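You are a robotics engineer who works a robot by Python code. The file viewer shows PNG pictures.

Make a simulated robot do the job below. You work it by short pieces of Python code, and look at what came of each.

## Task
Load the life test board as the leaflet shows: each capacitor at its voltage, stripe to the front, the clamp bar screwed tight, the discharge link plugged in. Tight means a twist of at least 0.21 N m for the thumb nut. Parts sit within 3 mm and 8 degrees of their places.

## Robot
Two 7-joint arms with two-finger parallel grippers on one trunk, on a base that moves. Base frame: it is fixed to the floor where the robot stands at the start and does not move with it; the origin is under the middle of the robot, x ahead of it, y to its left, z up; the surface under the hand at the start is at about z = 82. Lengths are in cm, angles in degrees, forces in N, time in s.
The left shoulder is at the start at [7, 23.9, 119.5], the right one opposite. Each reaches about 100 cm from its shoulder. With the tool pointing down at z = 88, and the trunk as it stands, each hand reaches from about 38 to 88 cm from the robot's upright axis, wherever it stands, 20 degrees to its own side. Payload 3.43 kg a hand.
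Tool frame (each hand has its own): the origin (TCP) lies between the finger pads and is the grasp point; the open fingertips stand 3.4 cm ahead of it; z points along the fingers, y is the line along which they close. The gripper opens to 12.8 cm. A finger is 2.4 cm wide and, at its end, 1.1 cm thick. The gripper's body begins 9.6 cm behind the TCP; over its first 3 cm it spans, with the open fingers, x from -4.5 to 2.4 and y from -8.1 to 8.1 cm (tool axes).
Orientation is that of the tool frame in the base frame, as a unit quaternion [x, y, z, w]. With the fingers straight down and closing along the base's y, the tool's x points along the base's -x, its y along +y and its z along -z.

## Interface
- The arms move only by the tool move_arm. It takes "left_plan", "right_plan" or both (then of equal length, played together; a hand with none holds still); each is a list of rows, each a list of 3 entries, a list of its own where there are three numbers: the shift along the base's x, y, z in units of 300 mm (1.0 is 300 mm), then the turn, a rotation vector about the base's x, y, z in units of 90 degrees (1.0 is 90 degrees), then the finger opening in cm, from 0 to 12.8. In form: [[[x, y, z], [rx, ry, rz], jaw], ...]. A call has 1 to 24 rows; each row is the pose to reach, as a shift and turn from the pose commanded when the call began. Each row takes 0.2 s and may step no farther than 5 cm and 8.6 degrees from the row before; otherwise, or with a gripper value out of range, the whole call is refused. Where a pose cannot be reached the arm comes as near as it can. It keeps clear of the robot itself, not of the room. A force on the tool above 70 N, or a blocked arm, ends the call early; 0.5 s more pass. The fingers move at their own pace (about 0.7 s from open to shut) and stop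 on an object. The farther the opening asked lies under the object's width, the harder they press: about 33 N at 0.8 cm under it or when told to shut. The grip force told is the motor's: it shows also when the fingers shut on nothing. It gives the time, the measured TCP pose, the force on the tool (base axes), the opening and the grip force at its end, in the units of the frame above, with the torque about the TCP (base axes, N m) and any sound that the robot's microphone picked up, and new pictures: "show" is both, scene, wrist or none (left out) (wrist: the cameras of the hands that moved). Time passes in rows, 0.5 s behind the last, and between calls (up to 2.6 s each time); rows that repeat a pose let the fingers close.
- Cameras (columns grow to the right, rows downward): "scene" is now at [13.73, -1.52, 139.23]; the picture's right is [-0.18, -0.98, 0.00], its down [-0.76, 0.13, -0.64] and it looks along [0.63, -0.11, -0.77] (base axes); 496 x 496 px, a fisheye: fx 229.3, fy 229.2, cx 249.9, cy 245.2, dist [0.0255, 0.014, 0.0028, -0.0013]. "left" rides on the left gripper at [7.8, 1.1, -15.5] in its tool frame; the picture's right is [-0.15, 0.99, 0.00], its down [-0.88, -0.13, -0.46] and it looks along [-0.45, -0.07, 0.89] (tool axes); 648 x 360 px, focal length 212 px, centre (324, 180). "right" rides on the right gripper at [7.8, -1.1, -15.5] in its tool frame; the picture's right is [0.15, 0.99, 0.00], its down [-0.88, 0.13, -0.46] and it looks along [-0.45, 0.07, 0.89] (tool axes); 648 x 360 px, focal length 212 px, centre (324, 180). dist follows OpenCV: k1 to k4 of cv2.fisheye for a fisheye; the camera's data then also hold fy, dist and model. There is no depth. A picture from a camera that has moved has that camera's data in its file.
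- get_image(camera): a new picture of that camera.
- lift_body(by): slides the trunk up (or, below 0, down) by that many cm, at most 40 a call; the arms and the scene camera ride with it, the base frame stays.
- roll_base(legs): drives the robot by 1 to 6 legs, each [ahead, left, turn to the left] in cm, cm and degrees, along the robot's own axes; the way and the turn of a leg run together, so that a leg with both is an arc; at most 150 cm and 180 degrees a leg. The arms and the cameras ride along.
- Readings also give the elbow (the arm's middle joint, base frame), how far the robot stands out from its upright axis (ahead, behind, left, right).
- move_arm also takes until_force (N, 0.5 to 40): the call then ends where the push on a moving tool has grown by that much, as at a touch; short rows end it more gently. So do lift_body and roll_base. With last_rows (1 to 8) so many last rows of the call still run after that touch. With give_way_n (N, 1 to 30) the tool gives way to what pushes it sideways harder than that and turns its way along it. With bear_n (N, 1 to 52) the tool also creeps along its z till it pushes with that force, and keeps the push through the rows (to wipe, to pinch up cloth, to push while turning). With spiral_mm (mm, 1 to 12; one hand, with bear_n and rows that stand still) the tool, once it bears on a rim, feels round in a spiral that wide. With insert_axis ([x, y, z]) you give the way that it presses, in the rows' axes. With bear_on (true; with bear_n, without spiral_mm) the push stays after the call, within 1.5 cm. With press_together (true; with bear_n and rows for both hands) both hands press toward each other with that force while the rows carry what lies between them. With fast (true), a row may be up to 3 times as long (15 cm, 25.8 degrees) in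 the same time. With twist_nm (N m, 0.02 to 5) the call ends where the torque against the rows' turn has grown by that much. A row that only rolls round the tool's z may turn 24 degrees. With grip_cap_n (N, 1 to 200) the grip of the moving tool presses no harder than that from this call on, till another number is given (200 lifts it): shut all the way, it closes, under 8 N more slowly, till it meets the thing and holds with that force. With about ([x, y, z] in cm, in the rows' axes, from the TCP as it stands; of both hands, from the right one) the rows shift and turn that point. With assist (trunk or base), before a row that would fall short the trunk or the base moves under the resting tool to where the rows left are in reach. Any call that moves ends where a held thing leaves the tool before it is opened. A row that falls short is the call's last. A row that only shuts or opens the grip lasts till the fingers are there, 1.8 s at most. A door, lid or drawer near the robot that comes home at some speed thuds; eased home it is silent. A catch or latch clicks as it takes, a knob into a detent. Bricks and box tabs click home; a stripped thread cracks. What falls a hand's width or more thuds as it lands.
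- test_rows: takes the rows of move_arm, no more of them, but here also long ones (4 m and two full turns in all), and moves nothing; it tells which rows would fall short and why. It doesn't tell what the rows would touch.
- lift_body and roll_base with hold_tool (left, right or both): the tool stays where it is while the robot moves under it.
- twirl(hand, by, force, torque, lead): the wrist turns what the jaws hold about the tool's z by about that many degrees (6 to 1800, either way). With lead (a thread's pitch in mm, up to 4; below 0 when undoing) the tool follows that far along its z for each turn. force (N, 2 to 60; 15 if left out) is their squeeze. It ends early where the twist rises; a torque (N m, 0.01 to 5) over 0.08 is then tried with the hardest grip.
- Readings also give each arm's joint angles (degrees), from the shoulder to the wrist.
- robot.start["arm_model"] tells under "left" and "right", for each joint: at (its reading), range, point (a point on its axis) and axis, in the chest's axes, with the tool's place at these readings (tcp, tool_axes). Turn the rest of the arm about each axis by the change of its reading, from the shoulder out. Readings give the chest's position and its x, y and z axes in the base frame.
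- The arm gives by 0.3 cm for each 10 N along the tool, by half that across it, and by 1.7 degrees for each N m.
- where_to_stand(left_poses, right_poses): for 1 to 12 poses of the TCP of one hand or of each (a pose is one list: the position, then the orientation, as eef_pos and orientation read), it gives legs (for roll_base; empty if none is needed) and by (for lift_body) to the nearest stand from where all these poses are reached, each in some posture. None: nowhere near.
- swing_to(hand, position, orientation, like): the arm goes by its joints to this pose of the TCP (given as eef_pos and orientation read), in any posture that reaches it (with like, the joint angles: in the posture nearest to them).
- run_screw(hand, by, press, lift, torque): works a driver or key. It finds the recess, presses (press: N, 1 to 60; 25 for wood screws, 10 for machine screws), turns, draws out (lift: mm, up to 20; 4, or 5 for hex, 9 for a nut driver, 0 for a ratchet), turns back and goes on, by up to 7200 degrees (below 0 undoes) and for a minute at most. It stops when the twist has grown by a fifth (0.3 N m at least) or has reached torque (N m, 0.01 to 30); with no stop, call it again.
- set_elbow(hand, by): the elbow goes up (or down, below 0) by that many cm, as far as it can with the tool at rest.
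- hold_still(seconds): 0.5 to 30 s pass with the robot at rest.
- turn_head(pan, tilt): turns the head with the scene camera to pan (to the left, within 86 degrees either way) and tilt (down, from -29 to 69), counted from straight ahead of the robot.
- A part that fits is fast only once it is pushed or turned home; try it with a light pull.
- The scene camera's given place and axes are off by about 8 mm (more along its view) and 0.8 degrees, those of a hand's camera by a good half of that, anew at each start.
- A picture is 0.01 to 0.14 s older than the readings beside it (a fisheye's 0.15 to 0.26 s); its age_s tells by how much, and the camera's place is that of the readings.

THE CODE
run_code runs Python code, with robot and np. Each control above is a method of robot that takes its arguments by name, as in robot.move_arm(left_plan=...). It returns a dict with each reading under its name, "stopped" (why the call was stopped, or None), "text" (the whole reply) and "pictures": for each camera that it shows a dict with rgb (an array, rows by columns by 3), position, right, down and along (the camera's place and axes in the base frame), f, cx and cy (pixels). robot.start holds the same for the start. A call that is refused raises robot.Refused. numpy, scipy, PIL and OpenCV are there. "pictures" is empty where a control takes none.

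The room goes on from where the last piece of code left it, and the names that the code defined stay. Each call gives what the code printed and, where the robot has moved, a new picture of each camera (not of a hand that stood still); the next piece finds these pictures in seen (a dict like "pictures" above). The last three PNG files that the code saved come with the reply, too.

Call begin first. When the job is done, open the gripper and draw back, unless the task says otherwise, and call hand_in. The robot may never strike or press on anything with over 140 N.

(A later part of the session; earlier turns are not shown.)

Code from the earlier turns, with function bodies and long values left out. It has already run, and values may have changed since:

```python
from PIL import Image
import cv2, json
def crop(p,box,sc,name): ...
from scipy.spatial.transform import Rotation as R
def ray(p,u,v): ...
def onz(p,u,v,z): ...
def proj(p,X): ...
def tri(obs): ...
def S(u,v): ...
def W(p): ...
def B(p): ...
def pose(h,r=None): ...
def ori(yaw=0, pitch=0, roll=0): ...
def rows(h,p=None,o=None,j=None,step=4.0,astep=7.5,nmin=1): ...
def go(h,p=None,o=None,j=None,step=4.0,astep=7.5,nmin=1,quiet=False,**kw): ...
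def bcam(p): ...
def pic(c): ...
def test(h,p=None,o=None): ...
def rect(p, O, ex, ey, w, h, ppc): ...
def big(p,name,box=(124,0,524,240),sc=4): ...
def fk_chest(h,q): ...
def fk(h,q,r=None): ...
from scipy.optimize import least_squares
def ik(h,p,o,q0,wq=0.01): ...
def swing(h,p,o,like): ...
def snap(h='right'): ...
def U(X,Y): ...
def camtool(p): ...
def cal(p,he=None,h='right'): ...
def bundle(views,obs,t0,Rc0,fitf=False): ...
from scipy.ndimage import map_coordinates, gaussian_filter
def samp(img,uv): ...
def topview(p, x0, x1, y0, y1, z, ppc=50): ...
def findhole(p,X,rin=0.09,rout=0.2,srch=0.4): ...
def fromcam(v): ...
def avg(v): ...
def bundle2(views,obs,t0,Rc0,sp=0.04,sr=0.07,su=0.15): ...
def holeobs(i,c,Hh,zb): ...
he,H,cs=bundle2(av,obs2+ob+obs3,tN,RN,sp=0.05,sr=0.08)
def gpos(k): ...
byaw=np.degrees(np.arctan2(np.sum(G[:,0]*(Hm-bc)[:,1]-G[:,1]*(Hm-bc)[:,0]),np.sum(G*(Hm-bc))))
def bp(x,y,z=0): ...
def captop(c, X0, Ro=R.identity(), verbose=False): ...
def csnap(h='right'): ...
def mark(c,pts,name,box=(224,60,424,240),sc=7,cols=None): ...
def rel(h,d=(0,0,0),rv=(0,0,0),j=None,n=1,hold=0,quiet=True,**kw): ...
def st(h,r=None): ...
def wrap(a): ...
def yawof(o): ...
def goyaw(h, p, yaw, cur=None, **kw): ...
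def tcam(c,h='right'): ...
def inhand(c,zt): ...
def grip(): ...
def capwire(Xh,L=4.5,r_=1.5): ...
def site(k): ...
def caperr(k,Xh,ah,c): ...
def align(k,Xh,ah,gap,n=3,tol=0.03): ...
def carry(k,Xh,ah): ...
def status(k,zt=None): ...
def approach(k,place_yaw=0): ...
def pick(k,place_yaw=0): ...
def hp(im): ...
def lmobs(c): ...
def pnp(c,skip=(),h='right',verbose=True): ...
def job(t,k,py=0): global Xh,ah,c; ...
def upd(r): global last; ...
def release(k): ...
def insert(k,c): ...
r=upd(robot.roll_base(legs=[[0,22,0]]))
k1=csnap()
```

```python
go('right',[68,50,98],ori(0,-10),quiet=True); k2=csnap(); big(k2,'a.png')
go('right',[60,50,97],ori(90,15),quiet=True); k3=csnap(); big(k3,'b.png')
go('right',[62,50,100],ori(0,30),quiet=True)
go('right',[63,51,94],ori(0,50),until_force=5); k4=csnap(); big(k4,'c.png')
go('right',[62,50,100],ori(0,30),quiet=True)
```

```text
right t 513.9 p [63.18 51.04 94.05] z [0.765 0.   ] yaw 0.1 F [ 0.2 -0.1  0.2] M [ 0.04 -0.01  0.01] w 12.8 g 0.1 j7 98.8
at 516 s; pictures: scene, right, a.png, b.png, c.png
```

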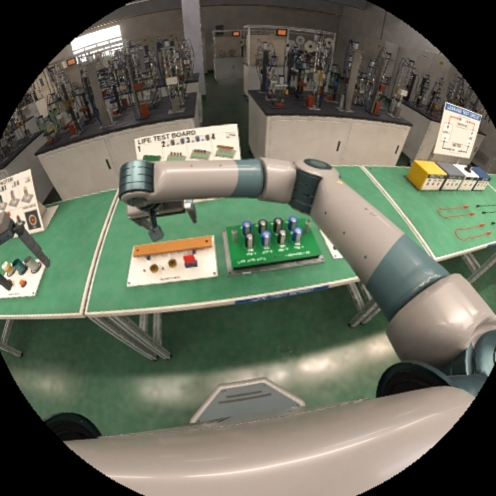

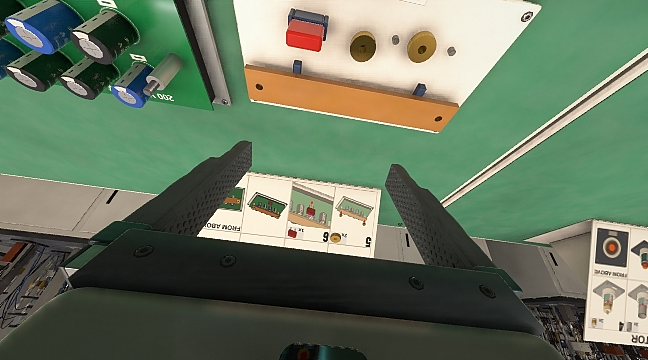

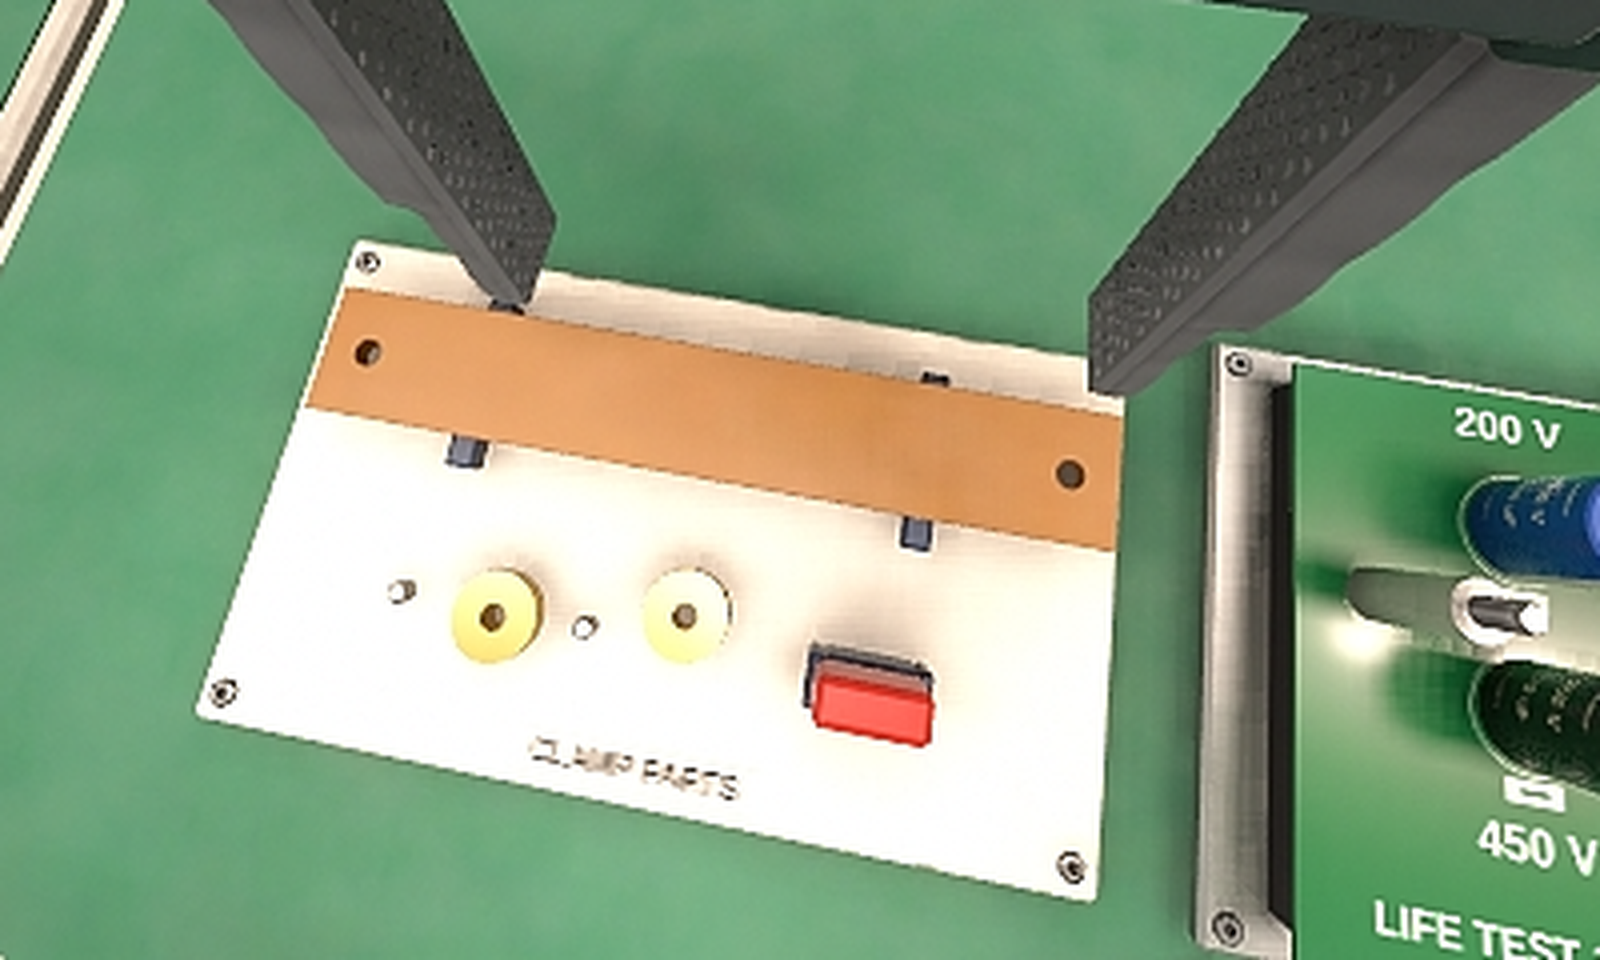

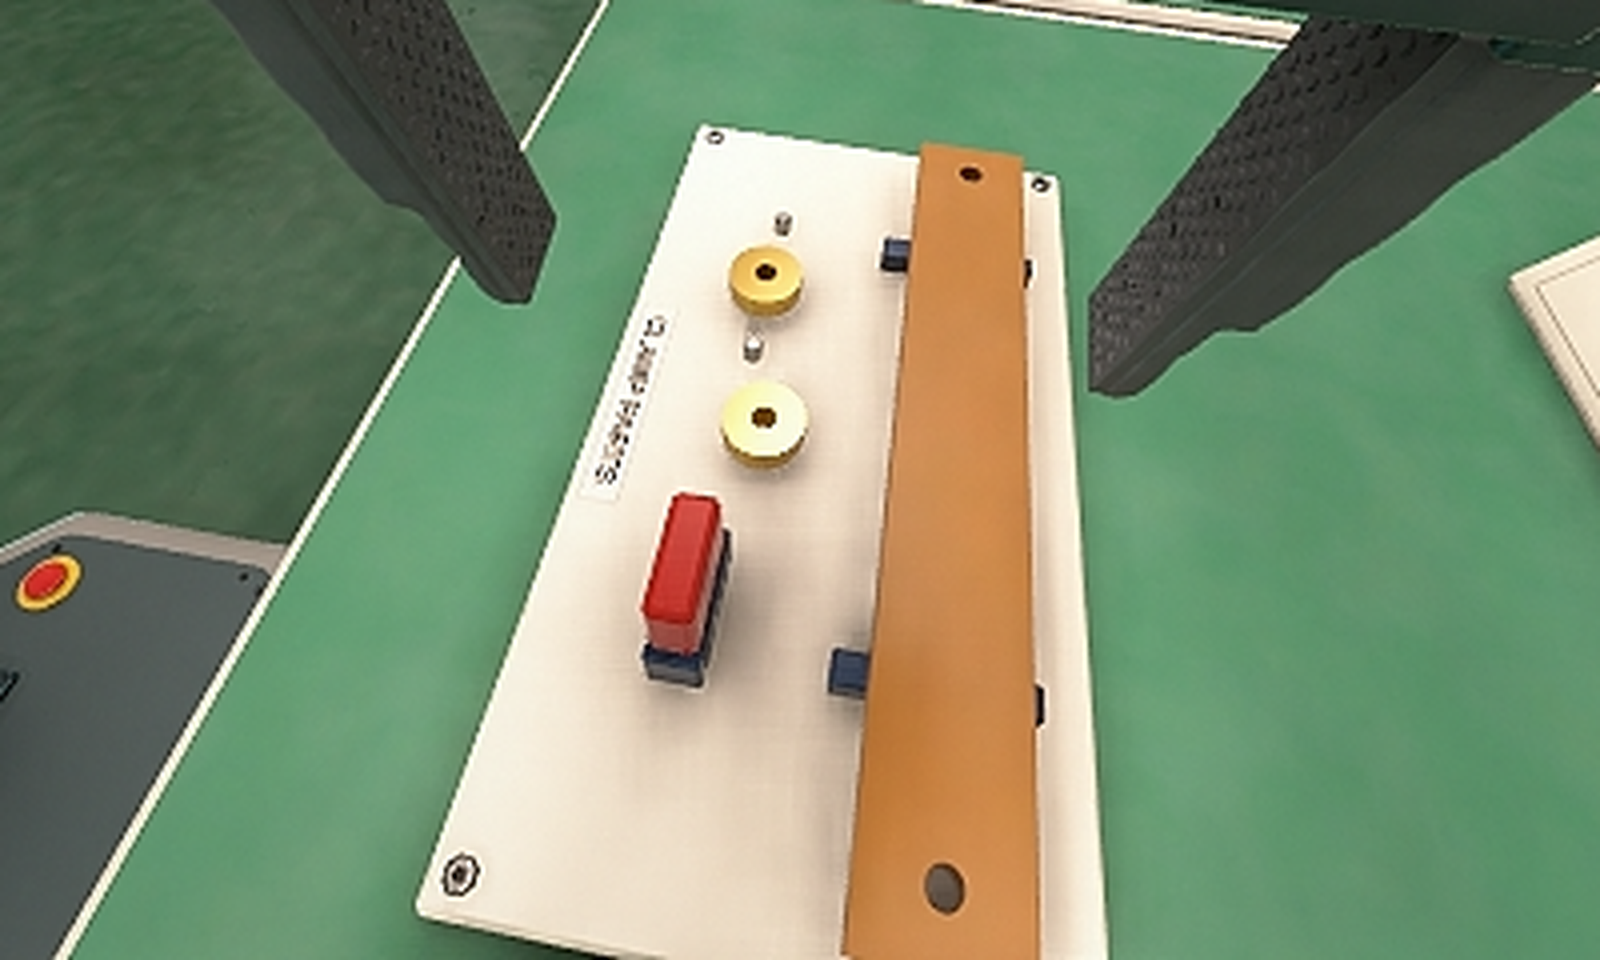

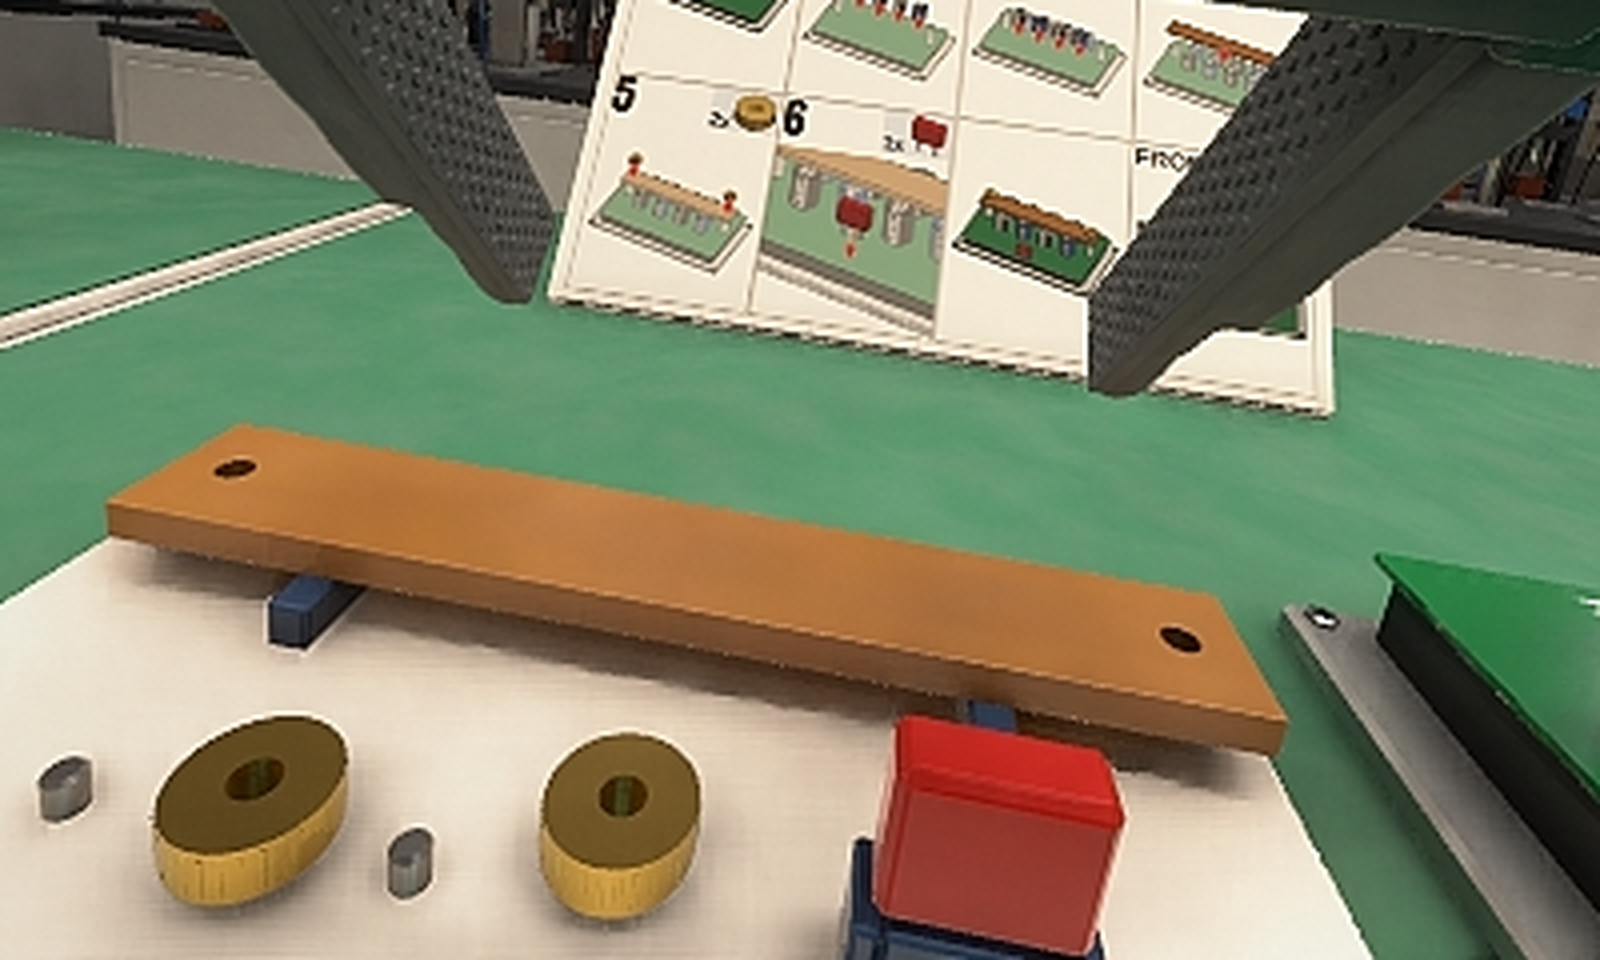

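```python
def bundle3(cams,obs,sp=0.05,sr=0.08,su=0.2):
    names=sorted({o[1] for o in obs}); n=len(cams)
    X0=np.array([tri([(cams[i],u,v) for i,k,u,v in obs if k==nm])[0] for nm in names])
    vi=np.array([o[0] for o in obs]); ki=np.array([names.index(o[1]) for o in obs]); uv=np.array([o[2:] for o in obs])
    def mk(x):
        D=x[:6*n].reshape(n,6); out=[]
        for v,d in zip(cams,D):
            q=dict(v); q['tp']=v['tp']+d[:3]; q['to']=R.from_rotvec(d[3:],degrees=True)*v['to']; out.append(cal(q))
        return out,D
    def f(x):
        cc,D=mk(x); X=x[6*n:].reshape(-1,3); r_=np.zeros_like(uv)
        for i in range(n): r_[vi==i]=proj(cc[i],X[ki[vi==i]])-uv[vi==i]
        return np.r_[r_.ravel()/su,(D[:,:3]/sp).ravel(),(D[:,3:]/sr).ravel()]
    s_=least_squares(f,np.r_[np.zeros(6*n),X0.ravel()],loss='soft_l1'); cc,D=mk(s_.x)
    print('rms',np.sqrt(np.mean(s_.fun[:uv.size]**2))*su)
    return dict(zip(names,s_.x[6*n:].reshape(-1,3))),cc
b1={'hL':(361,273),'N1':(475,546),'N2':(686,545),'p1':(369,526),'p2':(573,565),'sFL':(161,640),'sFR':(1120,833),'sBL':(365,202),'cFL':(291,324),'cFR':(1146,472),'cBL':(344,213),'LK':(899,615)}
b2={'hL':(368,352),'hR':(1070,474),'N1':(492,617),'N2':(685,616),'p1':(397,592),'p2':(583,628),'sFL':(222,692),'sFR':(1071,867),'sBL':(368,262),'cFL':(306,405),'cFR':(1116,552),'cBL':(345,289),'cBR':(1124,418),'LK':(873,710)}
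b3={'hL':(970,174),'hR':(945,888),'N1':(766,272),'N2':(764,417),'sFL':(715,137),'sFR':(460,875),'sBL':(1040,185),'cFL':(922,144),'cBL':(1022,157),'LK':(682,553)}
b4={'hL':(235,469),'hR':(1181,639),'N1':(256,779),'N2':(622,795),'p1':(65,770),'p2':(411,843),'cFL':(107,502),'cFR':(1286,718),'cBL':(240,424),'cBR':(1215,594),'LK':(1007,762)}
ob=[(i,k,*U(*v)) for i,o in enumerate((b1,b2,b3,b4)) for k,v in o.items()]
K,kc=bundle3([k1,k2,k3,k4],ob)
for k,v in K.items(): print(k,v)
print(np.linalg.norm(K['hL']-K['hR']),np.linalg.norm(H['PL']-H['PR']))
def zat(c,XY,uv):
    d=ray(c,*uv); t=((np.array(XY)-c['position'][:2])@d[:2])/(d[:2]@d[:2]); return c['position'][2]+t*d[2]
print('bar bottom',zat(kc[3],K['cFL'][:2],U(109,535)),zat(kc[3],K['cFR'][:2],U(1278,757)))
e=onz(kc[3],*U(618,868),K['N2'][2]); print('nut front',e,'bottom',zat(kc[3],e[:2],U(612,920)))
e=onz(kc[3],*U(1122,822),K['LK'][2]-0.15); print('link',e,zat(kc[3],e[:2],U(1092,953)))
Image.fromarray(np.hstack([topview(kc[0],53,61,42,60,K['N1'][2],40),topview(kc[1],53,61,42,60,K['LK'][2],40)])).save('a.png')
```

```text
rms 0.1290205035338618
LK [57.758 46.857 87.665]
N1 [57.832 59.131 84.48 ]
N2 [58.867 52.976 84.469]
cBL [67.537 66.964 85.212]
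cBR [67.307 39.596 85.21 ]
cFL [63.376 67.085 85.098]
cFR [63.047 39.677 85.191]
hL [65.468 65.497 85.158]
hR [65.209 41.191 85.153]
p1 [57.922 62.792 83.74 ]
p2 [57.849 56.326 83.748]
sBL [69.044 67.808 83.018]
sFL [53.882 67.984 83.045]
sFR [53.614 39.84  83.121]
24.306617850001487 24.09380561496385
bar bottom 84.21357096885359 84.21715806748304
nut front [57.545 52.64  84.469] bottom 83.38019380336102
link [57.209 45.232 87.515] 85.09119181962774
at 516 s; pictures: a.png
```

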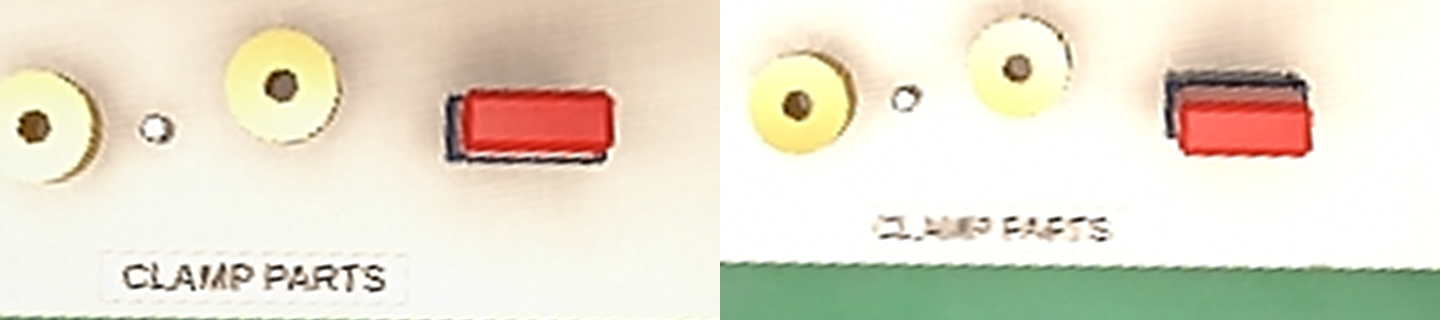

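```python
ims=[]
for nm in ('PL','PR'):
    row=[]
    for i in [0,1,2,4,6,13,14,15,17,18,22,23]:
        im=topview(cs[i],H[nm][0]-1.3,H[nm][0]+1.3,H[nm][1]-1.3,H[nm][1]+1.3,92.07,50).copy(); im[65,::4]=[255,0,0]; im[::4,65]=[255,0,0]; row.append(im)
    ims.append(np.hstack(row))
    row=[]
    for i in [0,1,2,4,6,13,14,15,17,18,22,23]:
        im=topview(cs[i],H[nm][0]-1.3,H[nm][0]+1.3,H[nm][1]-1.3,H[nm][1]+1.3,90.25,50).copy(); im[65,::4]=[255,0,0]; im[::4,65]=[255,0,0]; row.append(im)
    ims.append(np.hstack(row))
Image.fromarray(np.vstack(ims)).save('a.png')
```

```text
at 516 s; pictures: a.png
```

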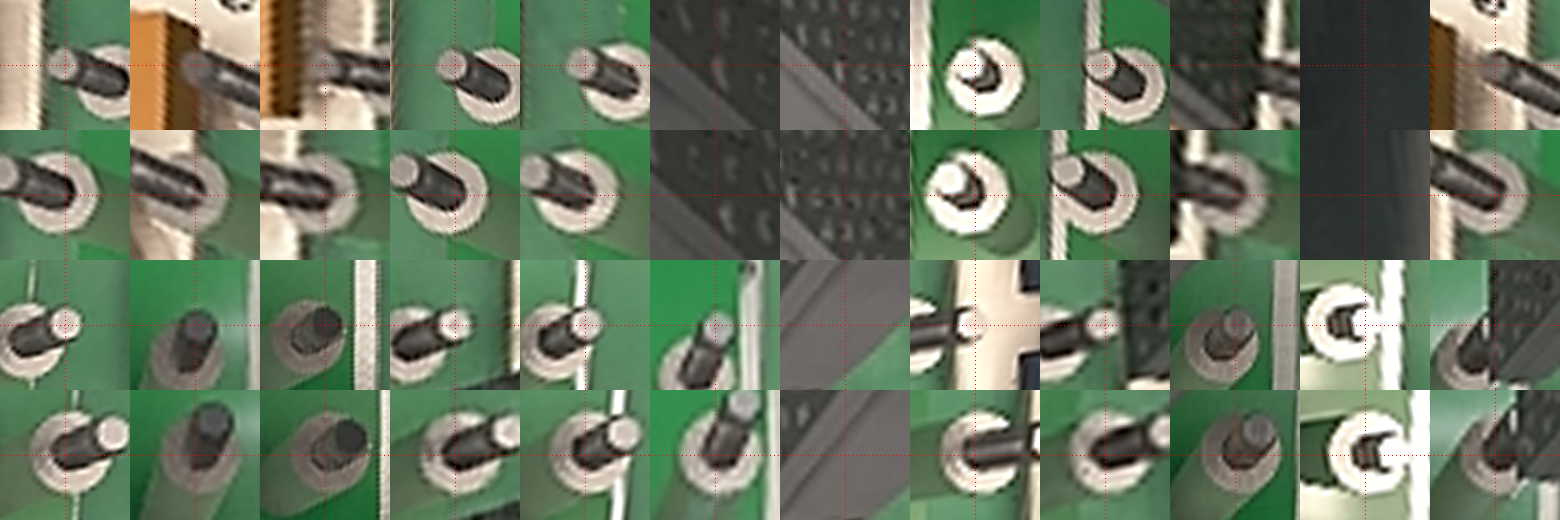

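```python
PL=bp(0,12.1,6.38); PR=bp(0,-12.1,6.38); print(PL,PR)
dv=K['hL']-K['hR']; baryaw=np.degrees(np.arctan2(dv[1],dv[0])); u_=dv/np.linalg.norm(dv); G0=(K['hL']+K['hR'])/2-2*u_; print(baryaw,G0)
go('right',[G0[0],G0[1],97],ori(baryaw),j=0,quiet=True)
go('right',[G0[0],G0[1],89.6],ori(baryaw),step=2,quiet=True)
rel('right',[0,0,-1.8],n=18,until_force=2.5)
c=csnap(); ztouch=c['tp'][2]; print('touch',c['tp'])
rel('right',[0,0,1.5],n=2)
rel('right',j=6.0,hold=3)
def barmeas(c,z):
    # in the tool frame: near hole centre, direction of the long edges, middle line
    t=tcam(c); rgb=t['rgb'].astype(float); g=rgb[...,0]-rgb[...,2]*0.5-rgb[...,1]*0.5
    return t,g
c=csnap(); big(c,'a.png')
```

```text
[63.049 31.869 92.1  ] [62.809  7.671 92.1  ]
89.3889301006571 [65.317 51.344 85.156]
right t 523.7 p [65.29 51.25 88.37] z [0. 0.] yaw 89.6 F [-0.3 -0.6  0.5] M [-0.02  0.   -0.05] w 0.02 g 25.1 j7 -23.7
   >> stopped in row 14 (right hand): the force on the tool changed by as much as was asked; the commanded pose now lies on the row's line, as far along as the tool got
touch [65.336 51.352 88.382]
at 527 s; pictures: scene, right, a.png
```

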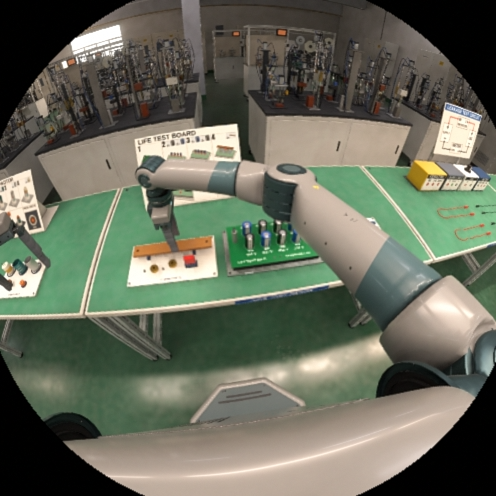

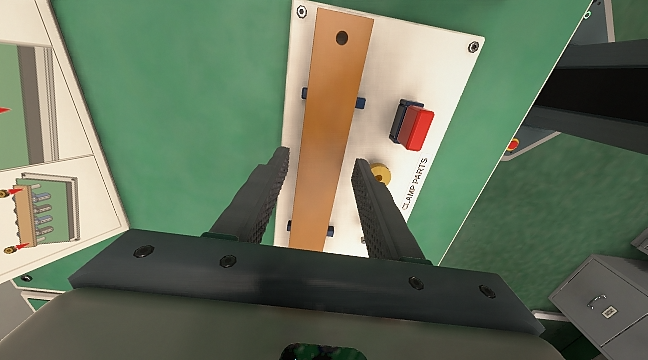

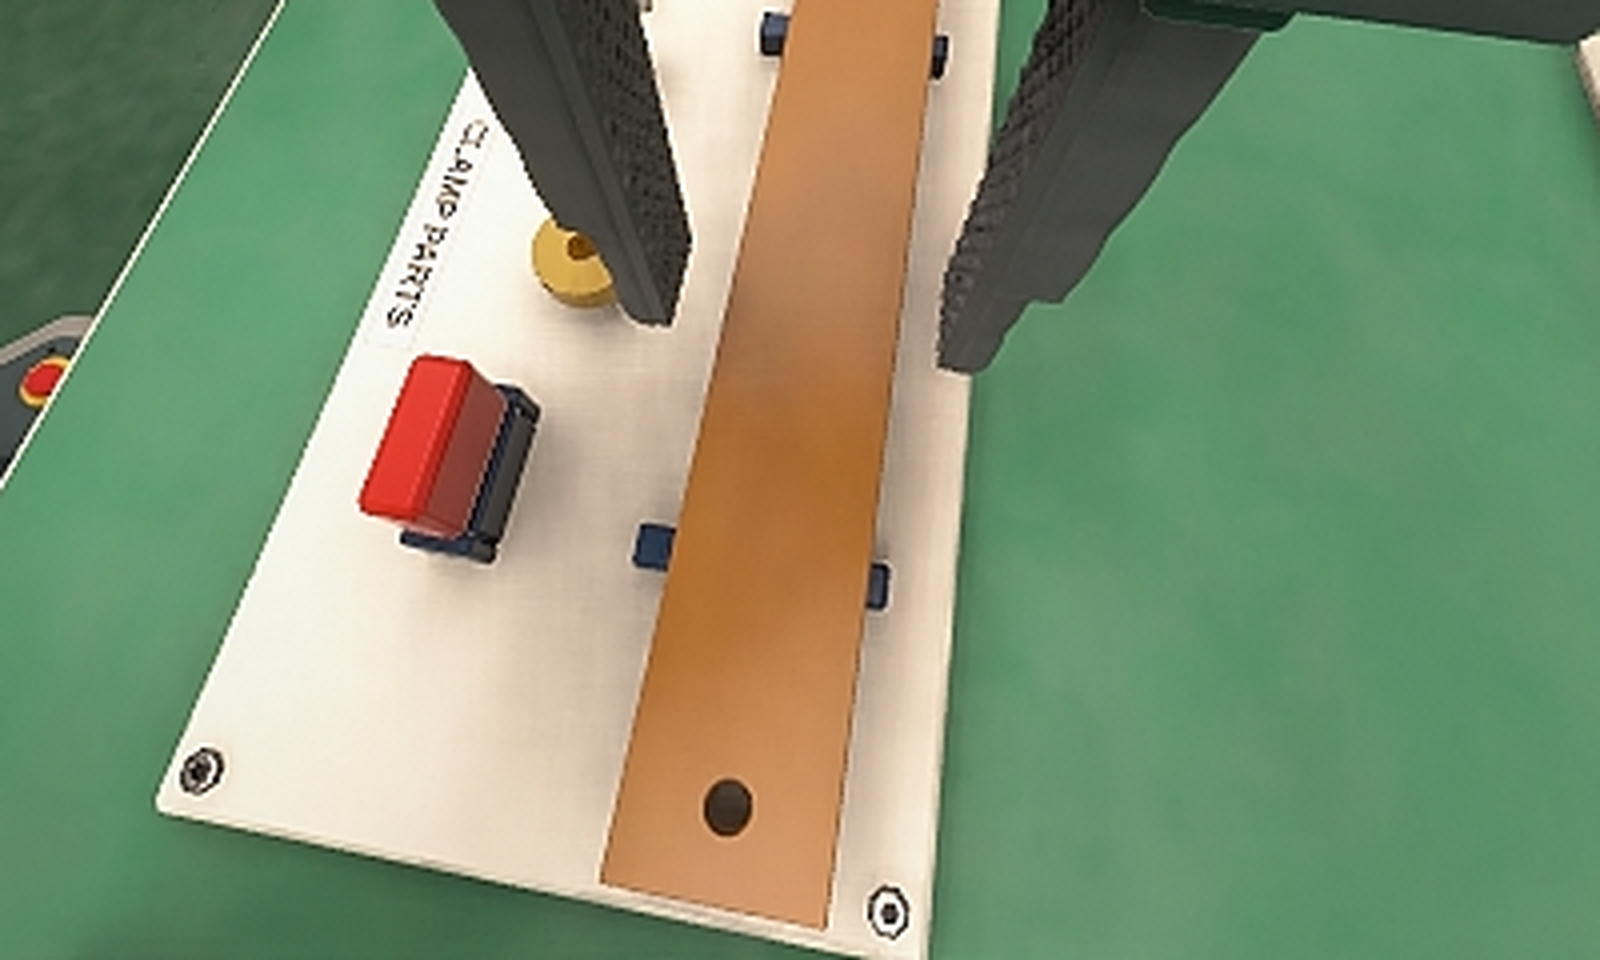

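```python
def barfit(c,zt,verbose=True):
    t=tcam(c); rgb=t['rgb'].astype(float); g=(rgb[...,0]-rgb[...,2])/(rgb.sum(2)/3+25)
    xs=np.r_[np.arange(-9,-3.5,0.25),np.arange(2,11,0.25)]; ys=np.arange(-0.5,0.5,0.01); E={}
    for sg in (-1,1):
        e=[]
        for x in xs:
            yy=sg*(2.1+ys); I=samp(g,proj(t,np.stack([yy*0+x,yy,yy*0+zt],1))); d=-np.gradient(gaussian_filter(I,3)); e.append(yy[d.argmax()])
        e=np.array(e); s_=least_squares(lambda p:p[0]+p[1]*xs-e,[sg*2.1,0],loss='cauchy',f_scale=0.02); E[sg]=s_.x
    mid=(E[1]+E[-1])/2
    im=topview(t,9,11.4,-1.2,1.2,zt,100).astype(float)[...,0]; thv=(np.percentile(im,70)+np.percentile(im,4))/2
    n,lab,stt,cen=cv2.connectedComponentsWithStats((im<thv).astype(np.uint8)); i=1+stt[1:,4].argmax()
    hole=np.array([11.4-(cen[i][1]+.5)/100,1.2-(cen[i][0]+.5)/100,zt])
    if verbose: print('edges',E[-1],E[1],'width %.3f'%(E[1][0]-E[-1][0]),'mid',mid,'hole',hole,'dia %.2f'%(2*np.sqrt(stt[i,4]/np.pi)/100))
    return hole,mid
c=csnap(); zt=c['tp'][2]-85.16; hole,mid=barfit(c,zt)
tl=np.degrees(np.cross(c['to'].apply([0,0,1]),[0,0,-1])); print(tl)
d=c['to'].apply([0,mid[0],0]); rel('right',[d[0],d[1],87.45-c['tp'][2]],tl+[0,0,-np.degrees(mid[1])],n=8,until_force=3)
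c=csnap(); z0=c['tp'][2]; zt=z0-85.16; hole,mid=barfit(c,zt); st('right')
rel('right',j=4.7,hold=1); rel('right',j=0,hold=5,grip_cap_n=6); rel('right',j=0,hold=3,grip_cap_n=200,quiet=False)
c=csnap(); zt=(z0+c['tp'][2])/2-85.16; hole,mid=barfit(c,zt); print('vertical in tool',c['to'].inv().apply([0,0,-1]))
rel('right',[0,0,1.2],n=6,quiet=False)
c=csnap(); hole,mid=barfit(c,zt); big(c,'a.png')
```

```text
edges [-2.187  0.006] [2.179 0.005] width 4.366 mid [-0.004  0.005] hole [10.227  0.071  4.697] dia 0.94
[ 0.057 -0.12   0.   ]
edges [-2.198 -0.003] [ 2.157 -0.003] width 4.355 mid [-0.02  -0.003] hole [10.18  -0.038  2.325] dia 0.95
right t 530.0 p [65.17 51.27 87.42] z [0.004 0.007] yaw 89.1 F [-0.8 -1.  -0.4] M [0.02 0.02 0.  ] w 6.01 g 0.0 j7 -23.1
right t 533.3 p [65.18 51.3  87.39] z [0.003 0.005] yaw 89.1 F [ 0.4 -0.   0.8] M [ 0.04 -0.01 -0.03] w 4.32 g 31.8 j7 -23.2
edges [-2.137 -0.001] [ 2.223 -0.002] width 4.359 mid [ 0.043 -0.001] hole [10.204  0.05   2.332] dia 0.95
vertical in tool [0.004 0.003 1.   ]
right t 535.5 p [65.18 51.26 88.69] z [0. 0.] yaw 89.3 F [-0.1  0.  -1.5] M [-0.01  0.   -0.02] w 4.32 g 31.4 j7 -22.9
edges [-2.136 -0.001] [ 2.225 -0.002] width 4.361 mid [ 0.044 -0.001] hole [10.202  0.049  2.332] dia 0.96
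at 536 s; pictures: scene, right, a.png
```

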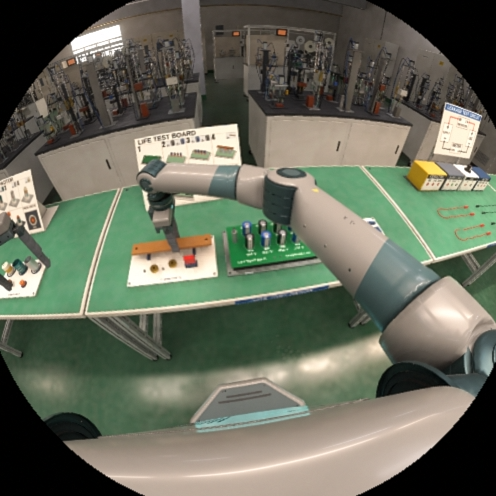

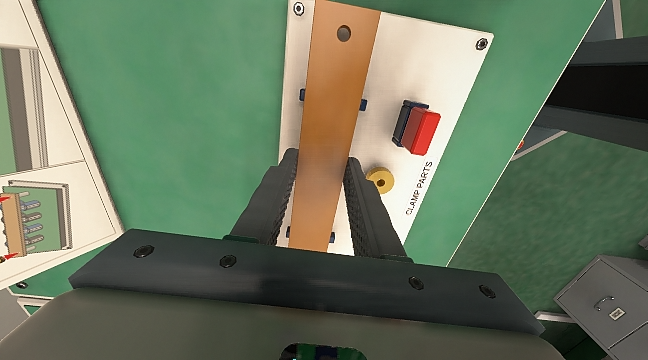

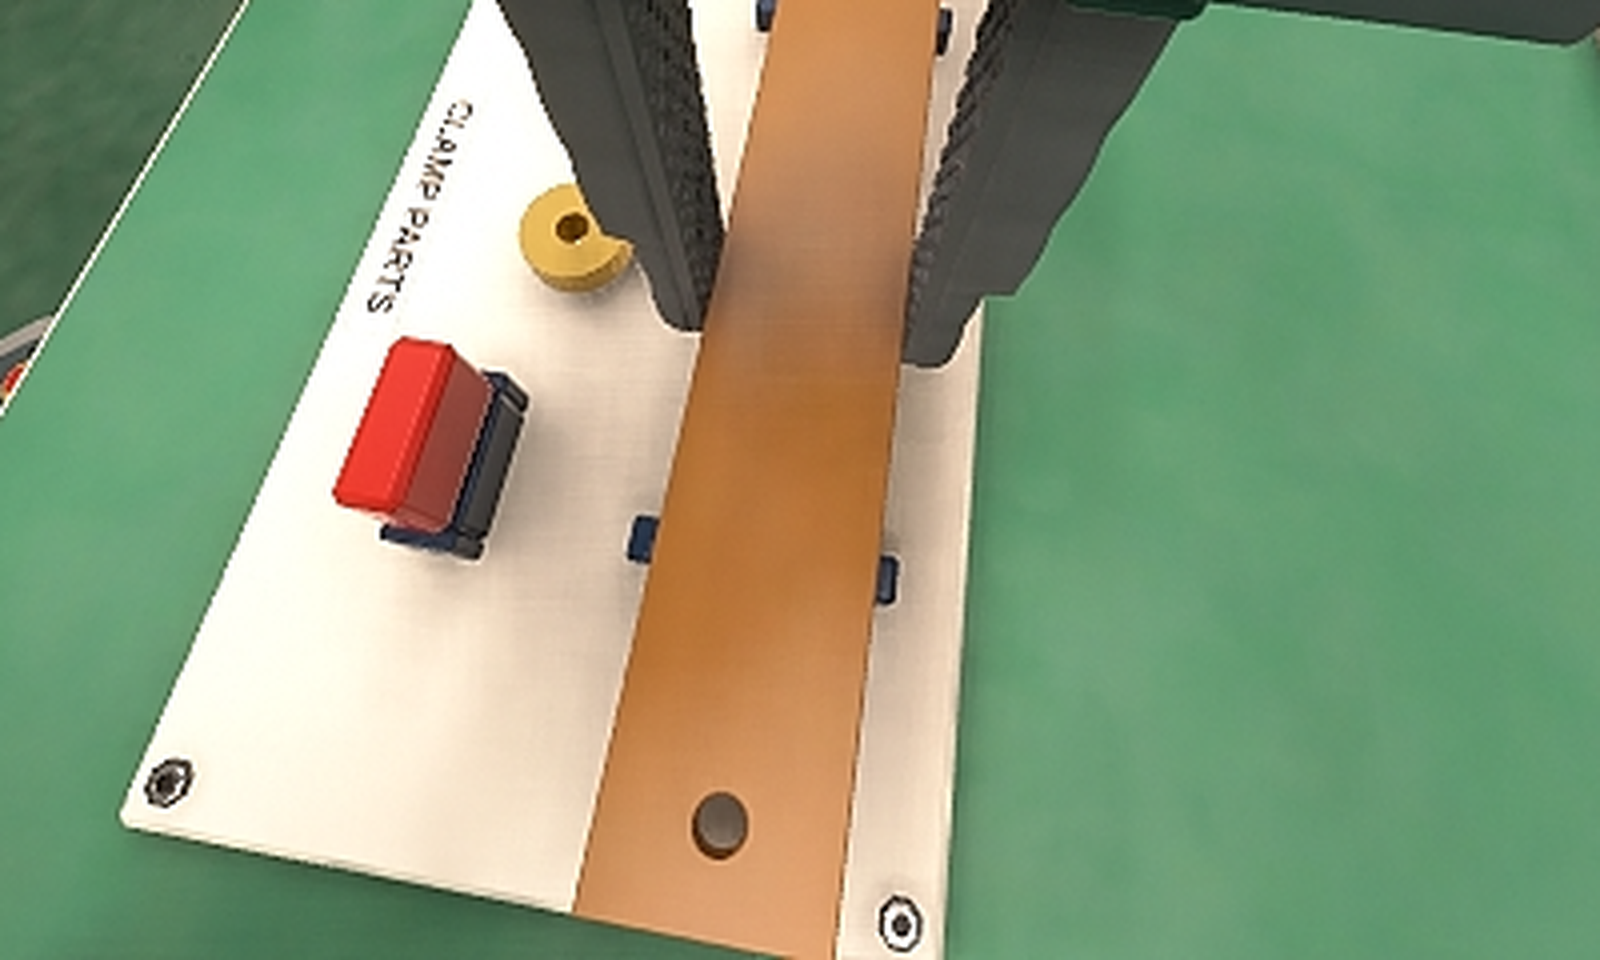

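```python
holeT=hole.copy(); dirT=np.array([1,mid[1],0]); dirT/=np.linalg.norm(dirT)
def barerr(c):
    hn=c['tp']+c['to'].apply(holeT+[0,0,1.0]); hf=c['tp']+c['to'].apply(holeT+[0,0,1.0]-24.2*dirT)
    en=PR-hn; ef=PL-hf; d=(en+ef)/2; v=hf-hn
    dy=wrap(90+byaw-np.degrees(np.arctan2(v[1],v[0]))); tl=np.degrees(np.cross(c['to'].apply([0,0,1]),[0,0,-1]))
    print('near',en,'far',ef,'yaw %.2f'%dy,'tilt',tl[:2]); return en,ef,d,tl+[0,0,dy]
rel('right',[0,0,11],n=8)
tg=bp(0,-1.9); go('right',[tg[0],tg[1],99.5],ori(90+byaw),step=2,quiet=True)
go('right',[tg[0],tg[1],96.3],ori(90+byaw),step=1,until_force=3)
for it in range(6):
    c=pnp(csnap()); en,ef,d,rv=barerr(c); d[2]+=0.45
    if max(np.hypot(*en[:2]),np.hypot(*ef[:2]))<0.06 and abs(d[2])<0.2 and abs(en[2]-ef[2])<0.15: break
    if it<5: rel('right',d,rv,n=3,about=list(W(c['to'].apply(holeT+[0,0,1.0]-12.1*dirT))))
barfit(c,zt); big(c,'a.png')
```

```text
right t 543.9 p [63.02 17.92 96.08] z [0. 0.] yaw 89.3 F [-0.6  0.2 -2.6] M [-0.02  0.02 -0.04] w 4.32 g 31.5 j7 -29.1
pnp n 0 7 corr [ 0.01 -0.05  0.06 -0.03  0.   -0.01] rms 0.02
near [ 0.013 -0.004 -0.736] far [-0.041 -0.004 -0.744] yaw 0.13 tilt [-0.018  0.032]
pnp n 0 7 corr [-0.01 -0.    0.01 -0.    0.01 -0.04] rms 0.02
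near [-0.056  0.003 -0.515] far [ 0.1    0.002 -0.498] yaw -0.37 tilt [0.04 0.02]
pnp n 0 7 corr [-0.05 -0.   -0.02  0.01  0.01  0.06] rms 0.02
near [-0.018 -0.012 -0.394] far [-0.093 -0.011 -0.488] yaw 0.18 tilt [-0.224  0.041]
pnp n 0 7 corr [-0.08 -0.07  0.01 -0.02  0.03  0.03] rms 0.02
near [ 0.021  0.085 -0.404] far [-0.054  0.086 -0.523] yaw 0.18 tilt [-0.28   0.085]
pnp n 0 7 corr [ 0.04  0.02 -0.07  0.02 -0.03  0.03] rms 0.02
near [-0.081 -0.024 -0.524] far [ 0.059 -0.025 -0.379] yaw -0.33 tilt [ 0.343 -0.1  ]
pnp n 0 7 corr [ 0.01 -0.07 -0.   -0.02 -0.   -0.01] rms 0.02
near [ 0.121 -0.077 -0.401] far [ 0.062 -0.077 -0.418] yaw 0.14 tilt [-0.042 -0.154]
edges [-2.171  0.001] [ 2.306 -0.004] width 4.478 mid [ 0.067 -0.002] hole [10.244  0.142  2.332] dia 0.77
at 551 s; pictures: scene, right, a.png
```

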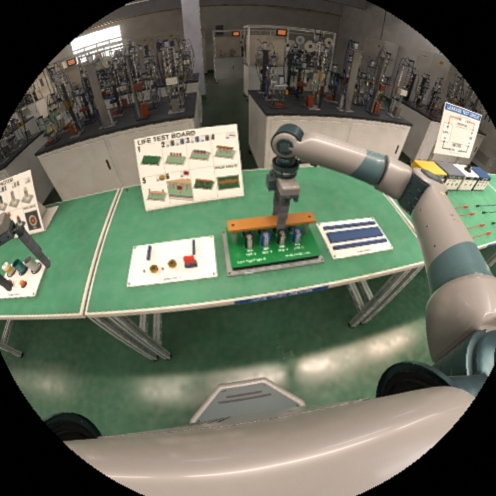

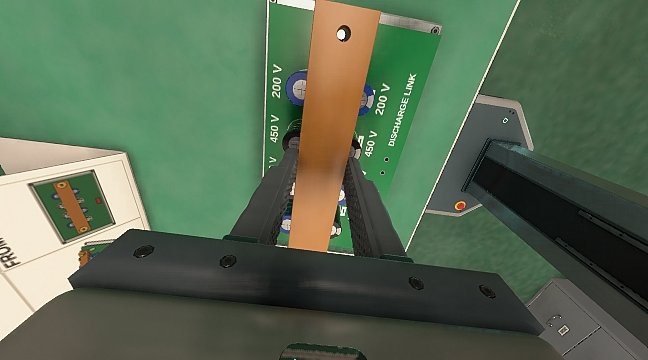

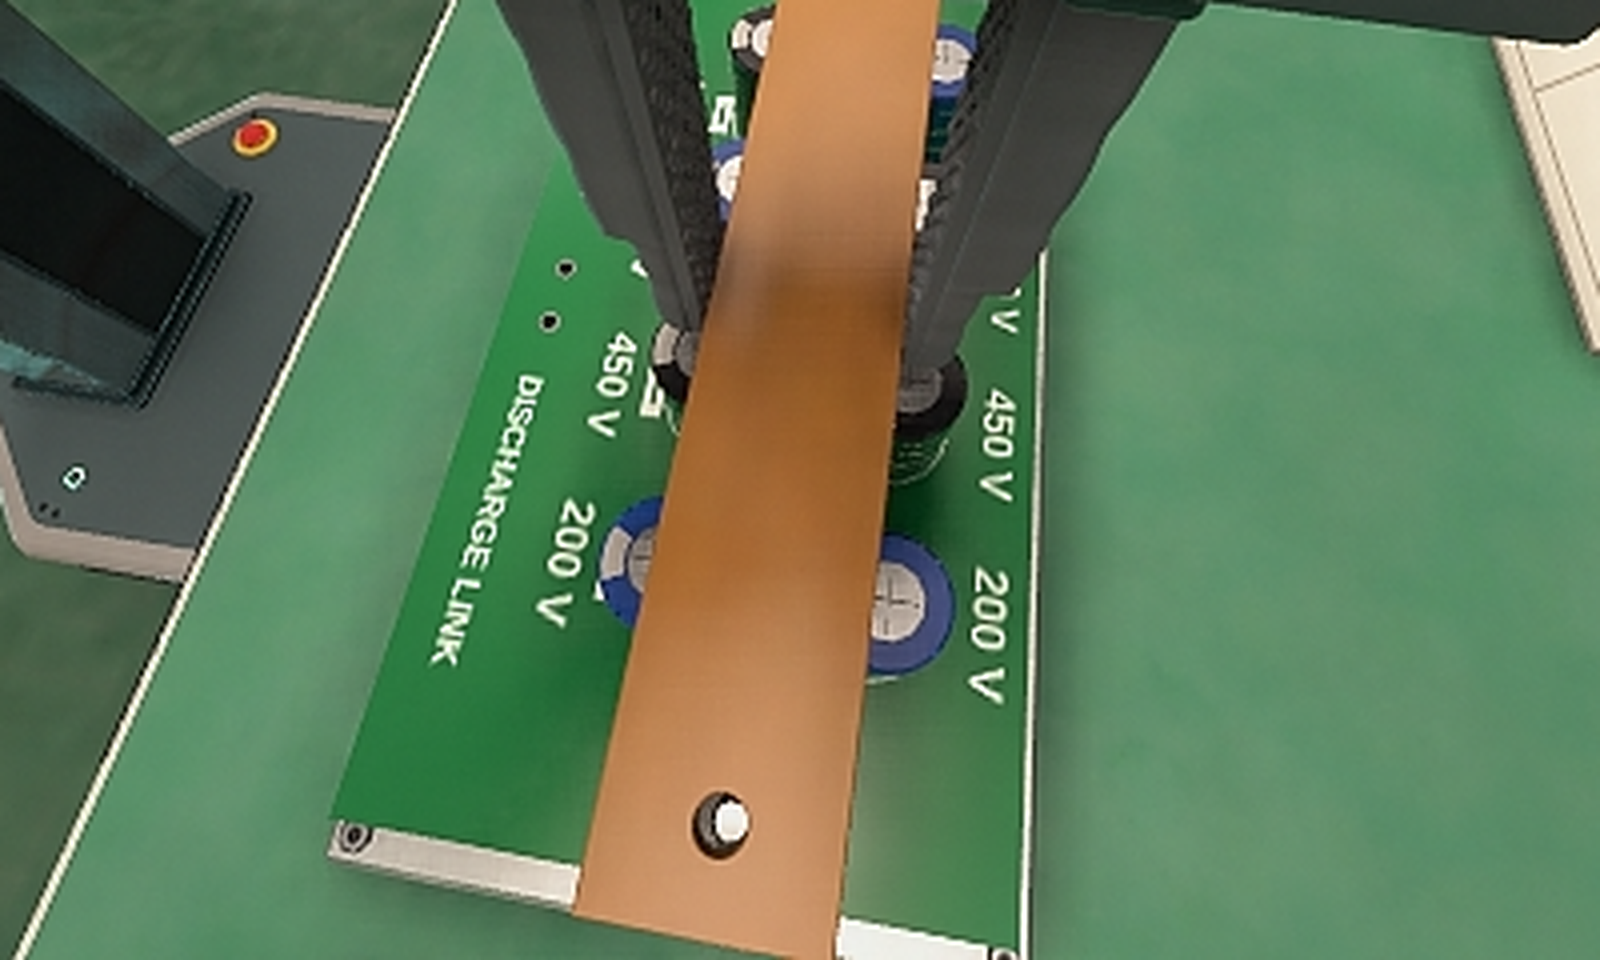

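```python
rel('right',[d[0],d[1],-0.15],n=3)
c=pnp(csnap()); en,ef,d,rv=barerr(c)
r=rel('right',[d[0]*0.7,d[1]*0.7,-2.4],n=24,until_force=3,quiet=False)
c=pnp(csnap()); en,ef,d,rv=barerr(c); big(c,'a.png')
```

```text
pnp n 0 7 corr [ 0.03 -0.03  0.03 -0.01 -0.01 -0.02] rms 0.02
near [-0.027  0.019 -0.247] far [-0.082  0.02  -0.24 ] yaw 0.13 tilt [ 0.014 -0.126]
right t 557.7 p [62.93 17.68 93.54] z [-0.001  0.003] yaw 89.2 F [-0.1 -0.  -0.7] M [ 0.02 -0.02 -0.03] w 4.32 g 31.9 j7 -29.4
   >> stopped in row 24 (right hand): the force on the tool changed by as much as was asked; the commanded pose now lies on the row's line, as far along as the tool got
pnp n 0 7 corr [0.02 0.03 0.06 0.01 0.   0.01] rms 0.02
near [0.073 0.048 1.778] far [0.001 0.049 1.71 ] yaw 0.17 tilt [-0.163 -0.067]
at 558 s; pictures: scene, right, a.png
```

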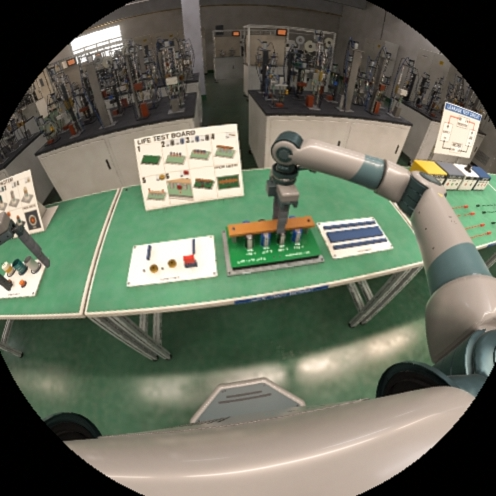

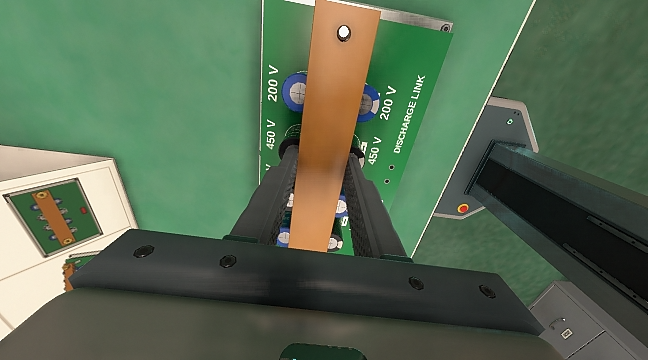

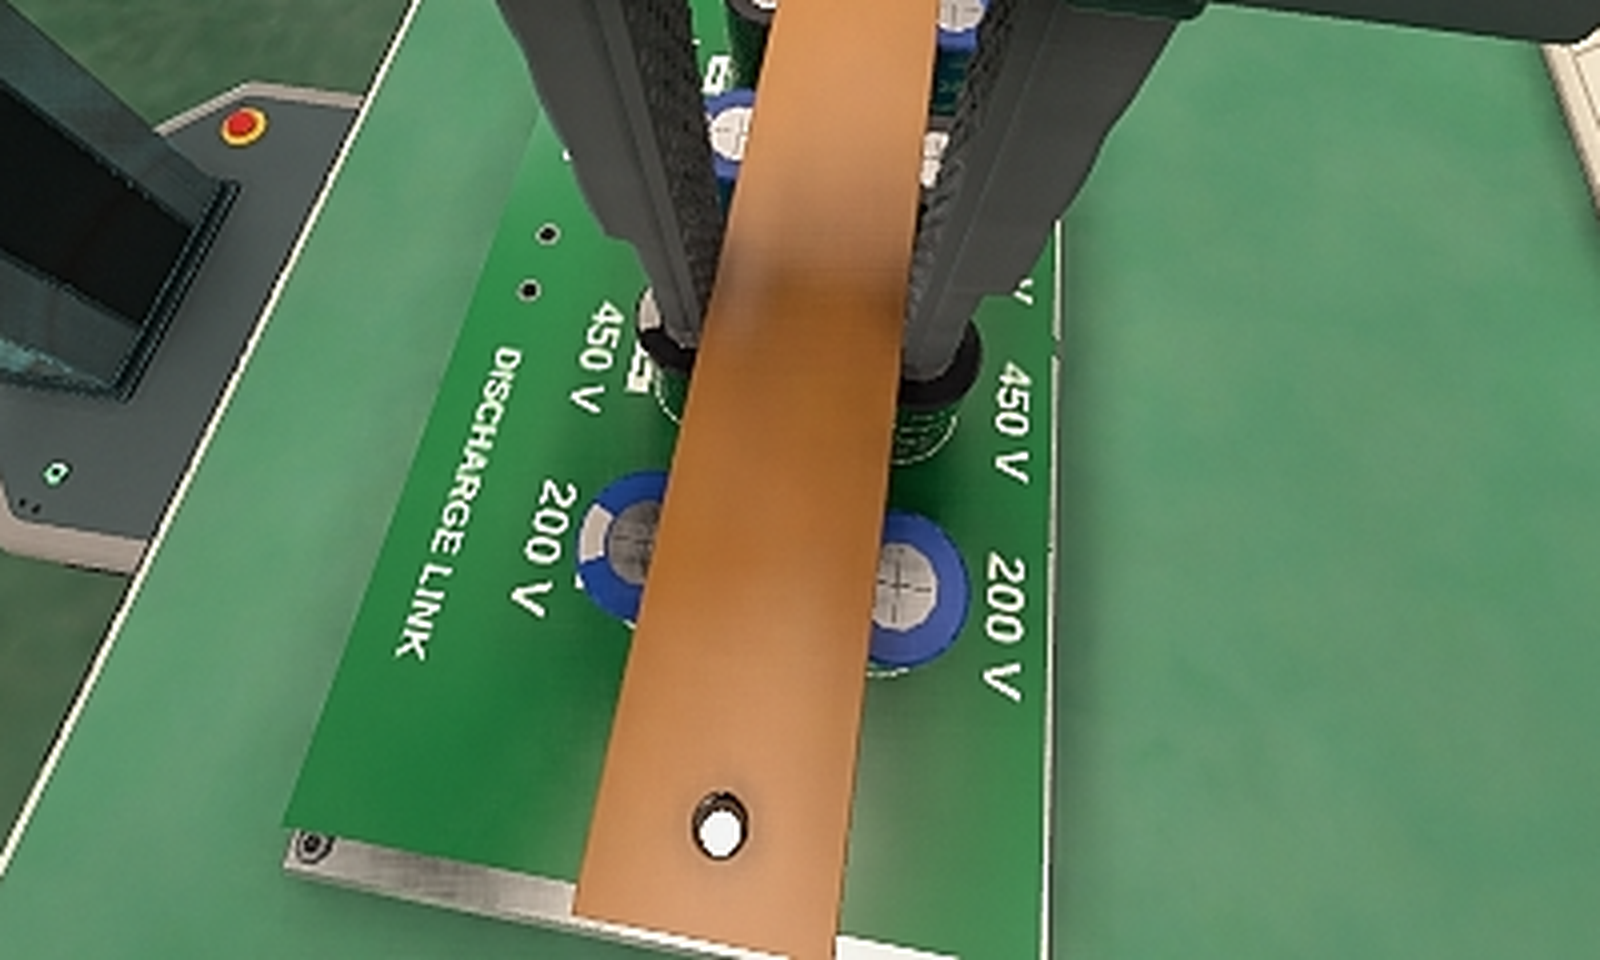

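```python
rel('right',j=5.6,hold=3); rel('right',[0,0,6],n=6,until_force=5)
go('right',[64,21,100],ori(0,10),j=12.8,quiet=True)
c=pnp(csnap()); _=mark(c,[PL,PR],'a.png',box=(170,20,490,180),sc=5)
go('right',[*K['N2'][:2],99],ori(0),j=0,quiet=True)
go('right',[*K['N2'][:2],88.8],ori(0),step=2.5,quiet=True)
rel('right',[0,0,-1.6],n=16,until_force=2.5)
c=csnap(); print('touch',c['tp']); ZN=c['tp'][2]-3.22
rel('right',[0,0,1.5],n=2)
rel('right',j=4.0,hold=3)
c=csnap(); _=mark(c,[K['N2'],K['N1']],'b.png')
```

```text
pnp n 0 10 corr [-0.01 -0.02  0.01 -0.01  0.01  0.03] rms 0.03
right t 572.8 p [58.92 52.91 87.66] z [0.002 0.002] yaw 0.1 F [ 0.5 -0.6 -0.4] M [-0.02 -0.01  0.  ] w 0.01 g 22.3 j7 76.8
   >> stopped in row 14 (right hand): the force on the tool changed by as much as was asked; the commanded pose now lies on the row's line, as far along as the tool got
touch [58.904 52.906 87.746]
at 576 s; pictures: scene, right, a.png, b.png
```

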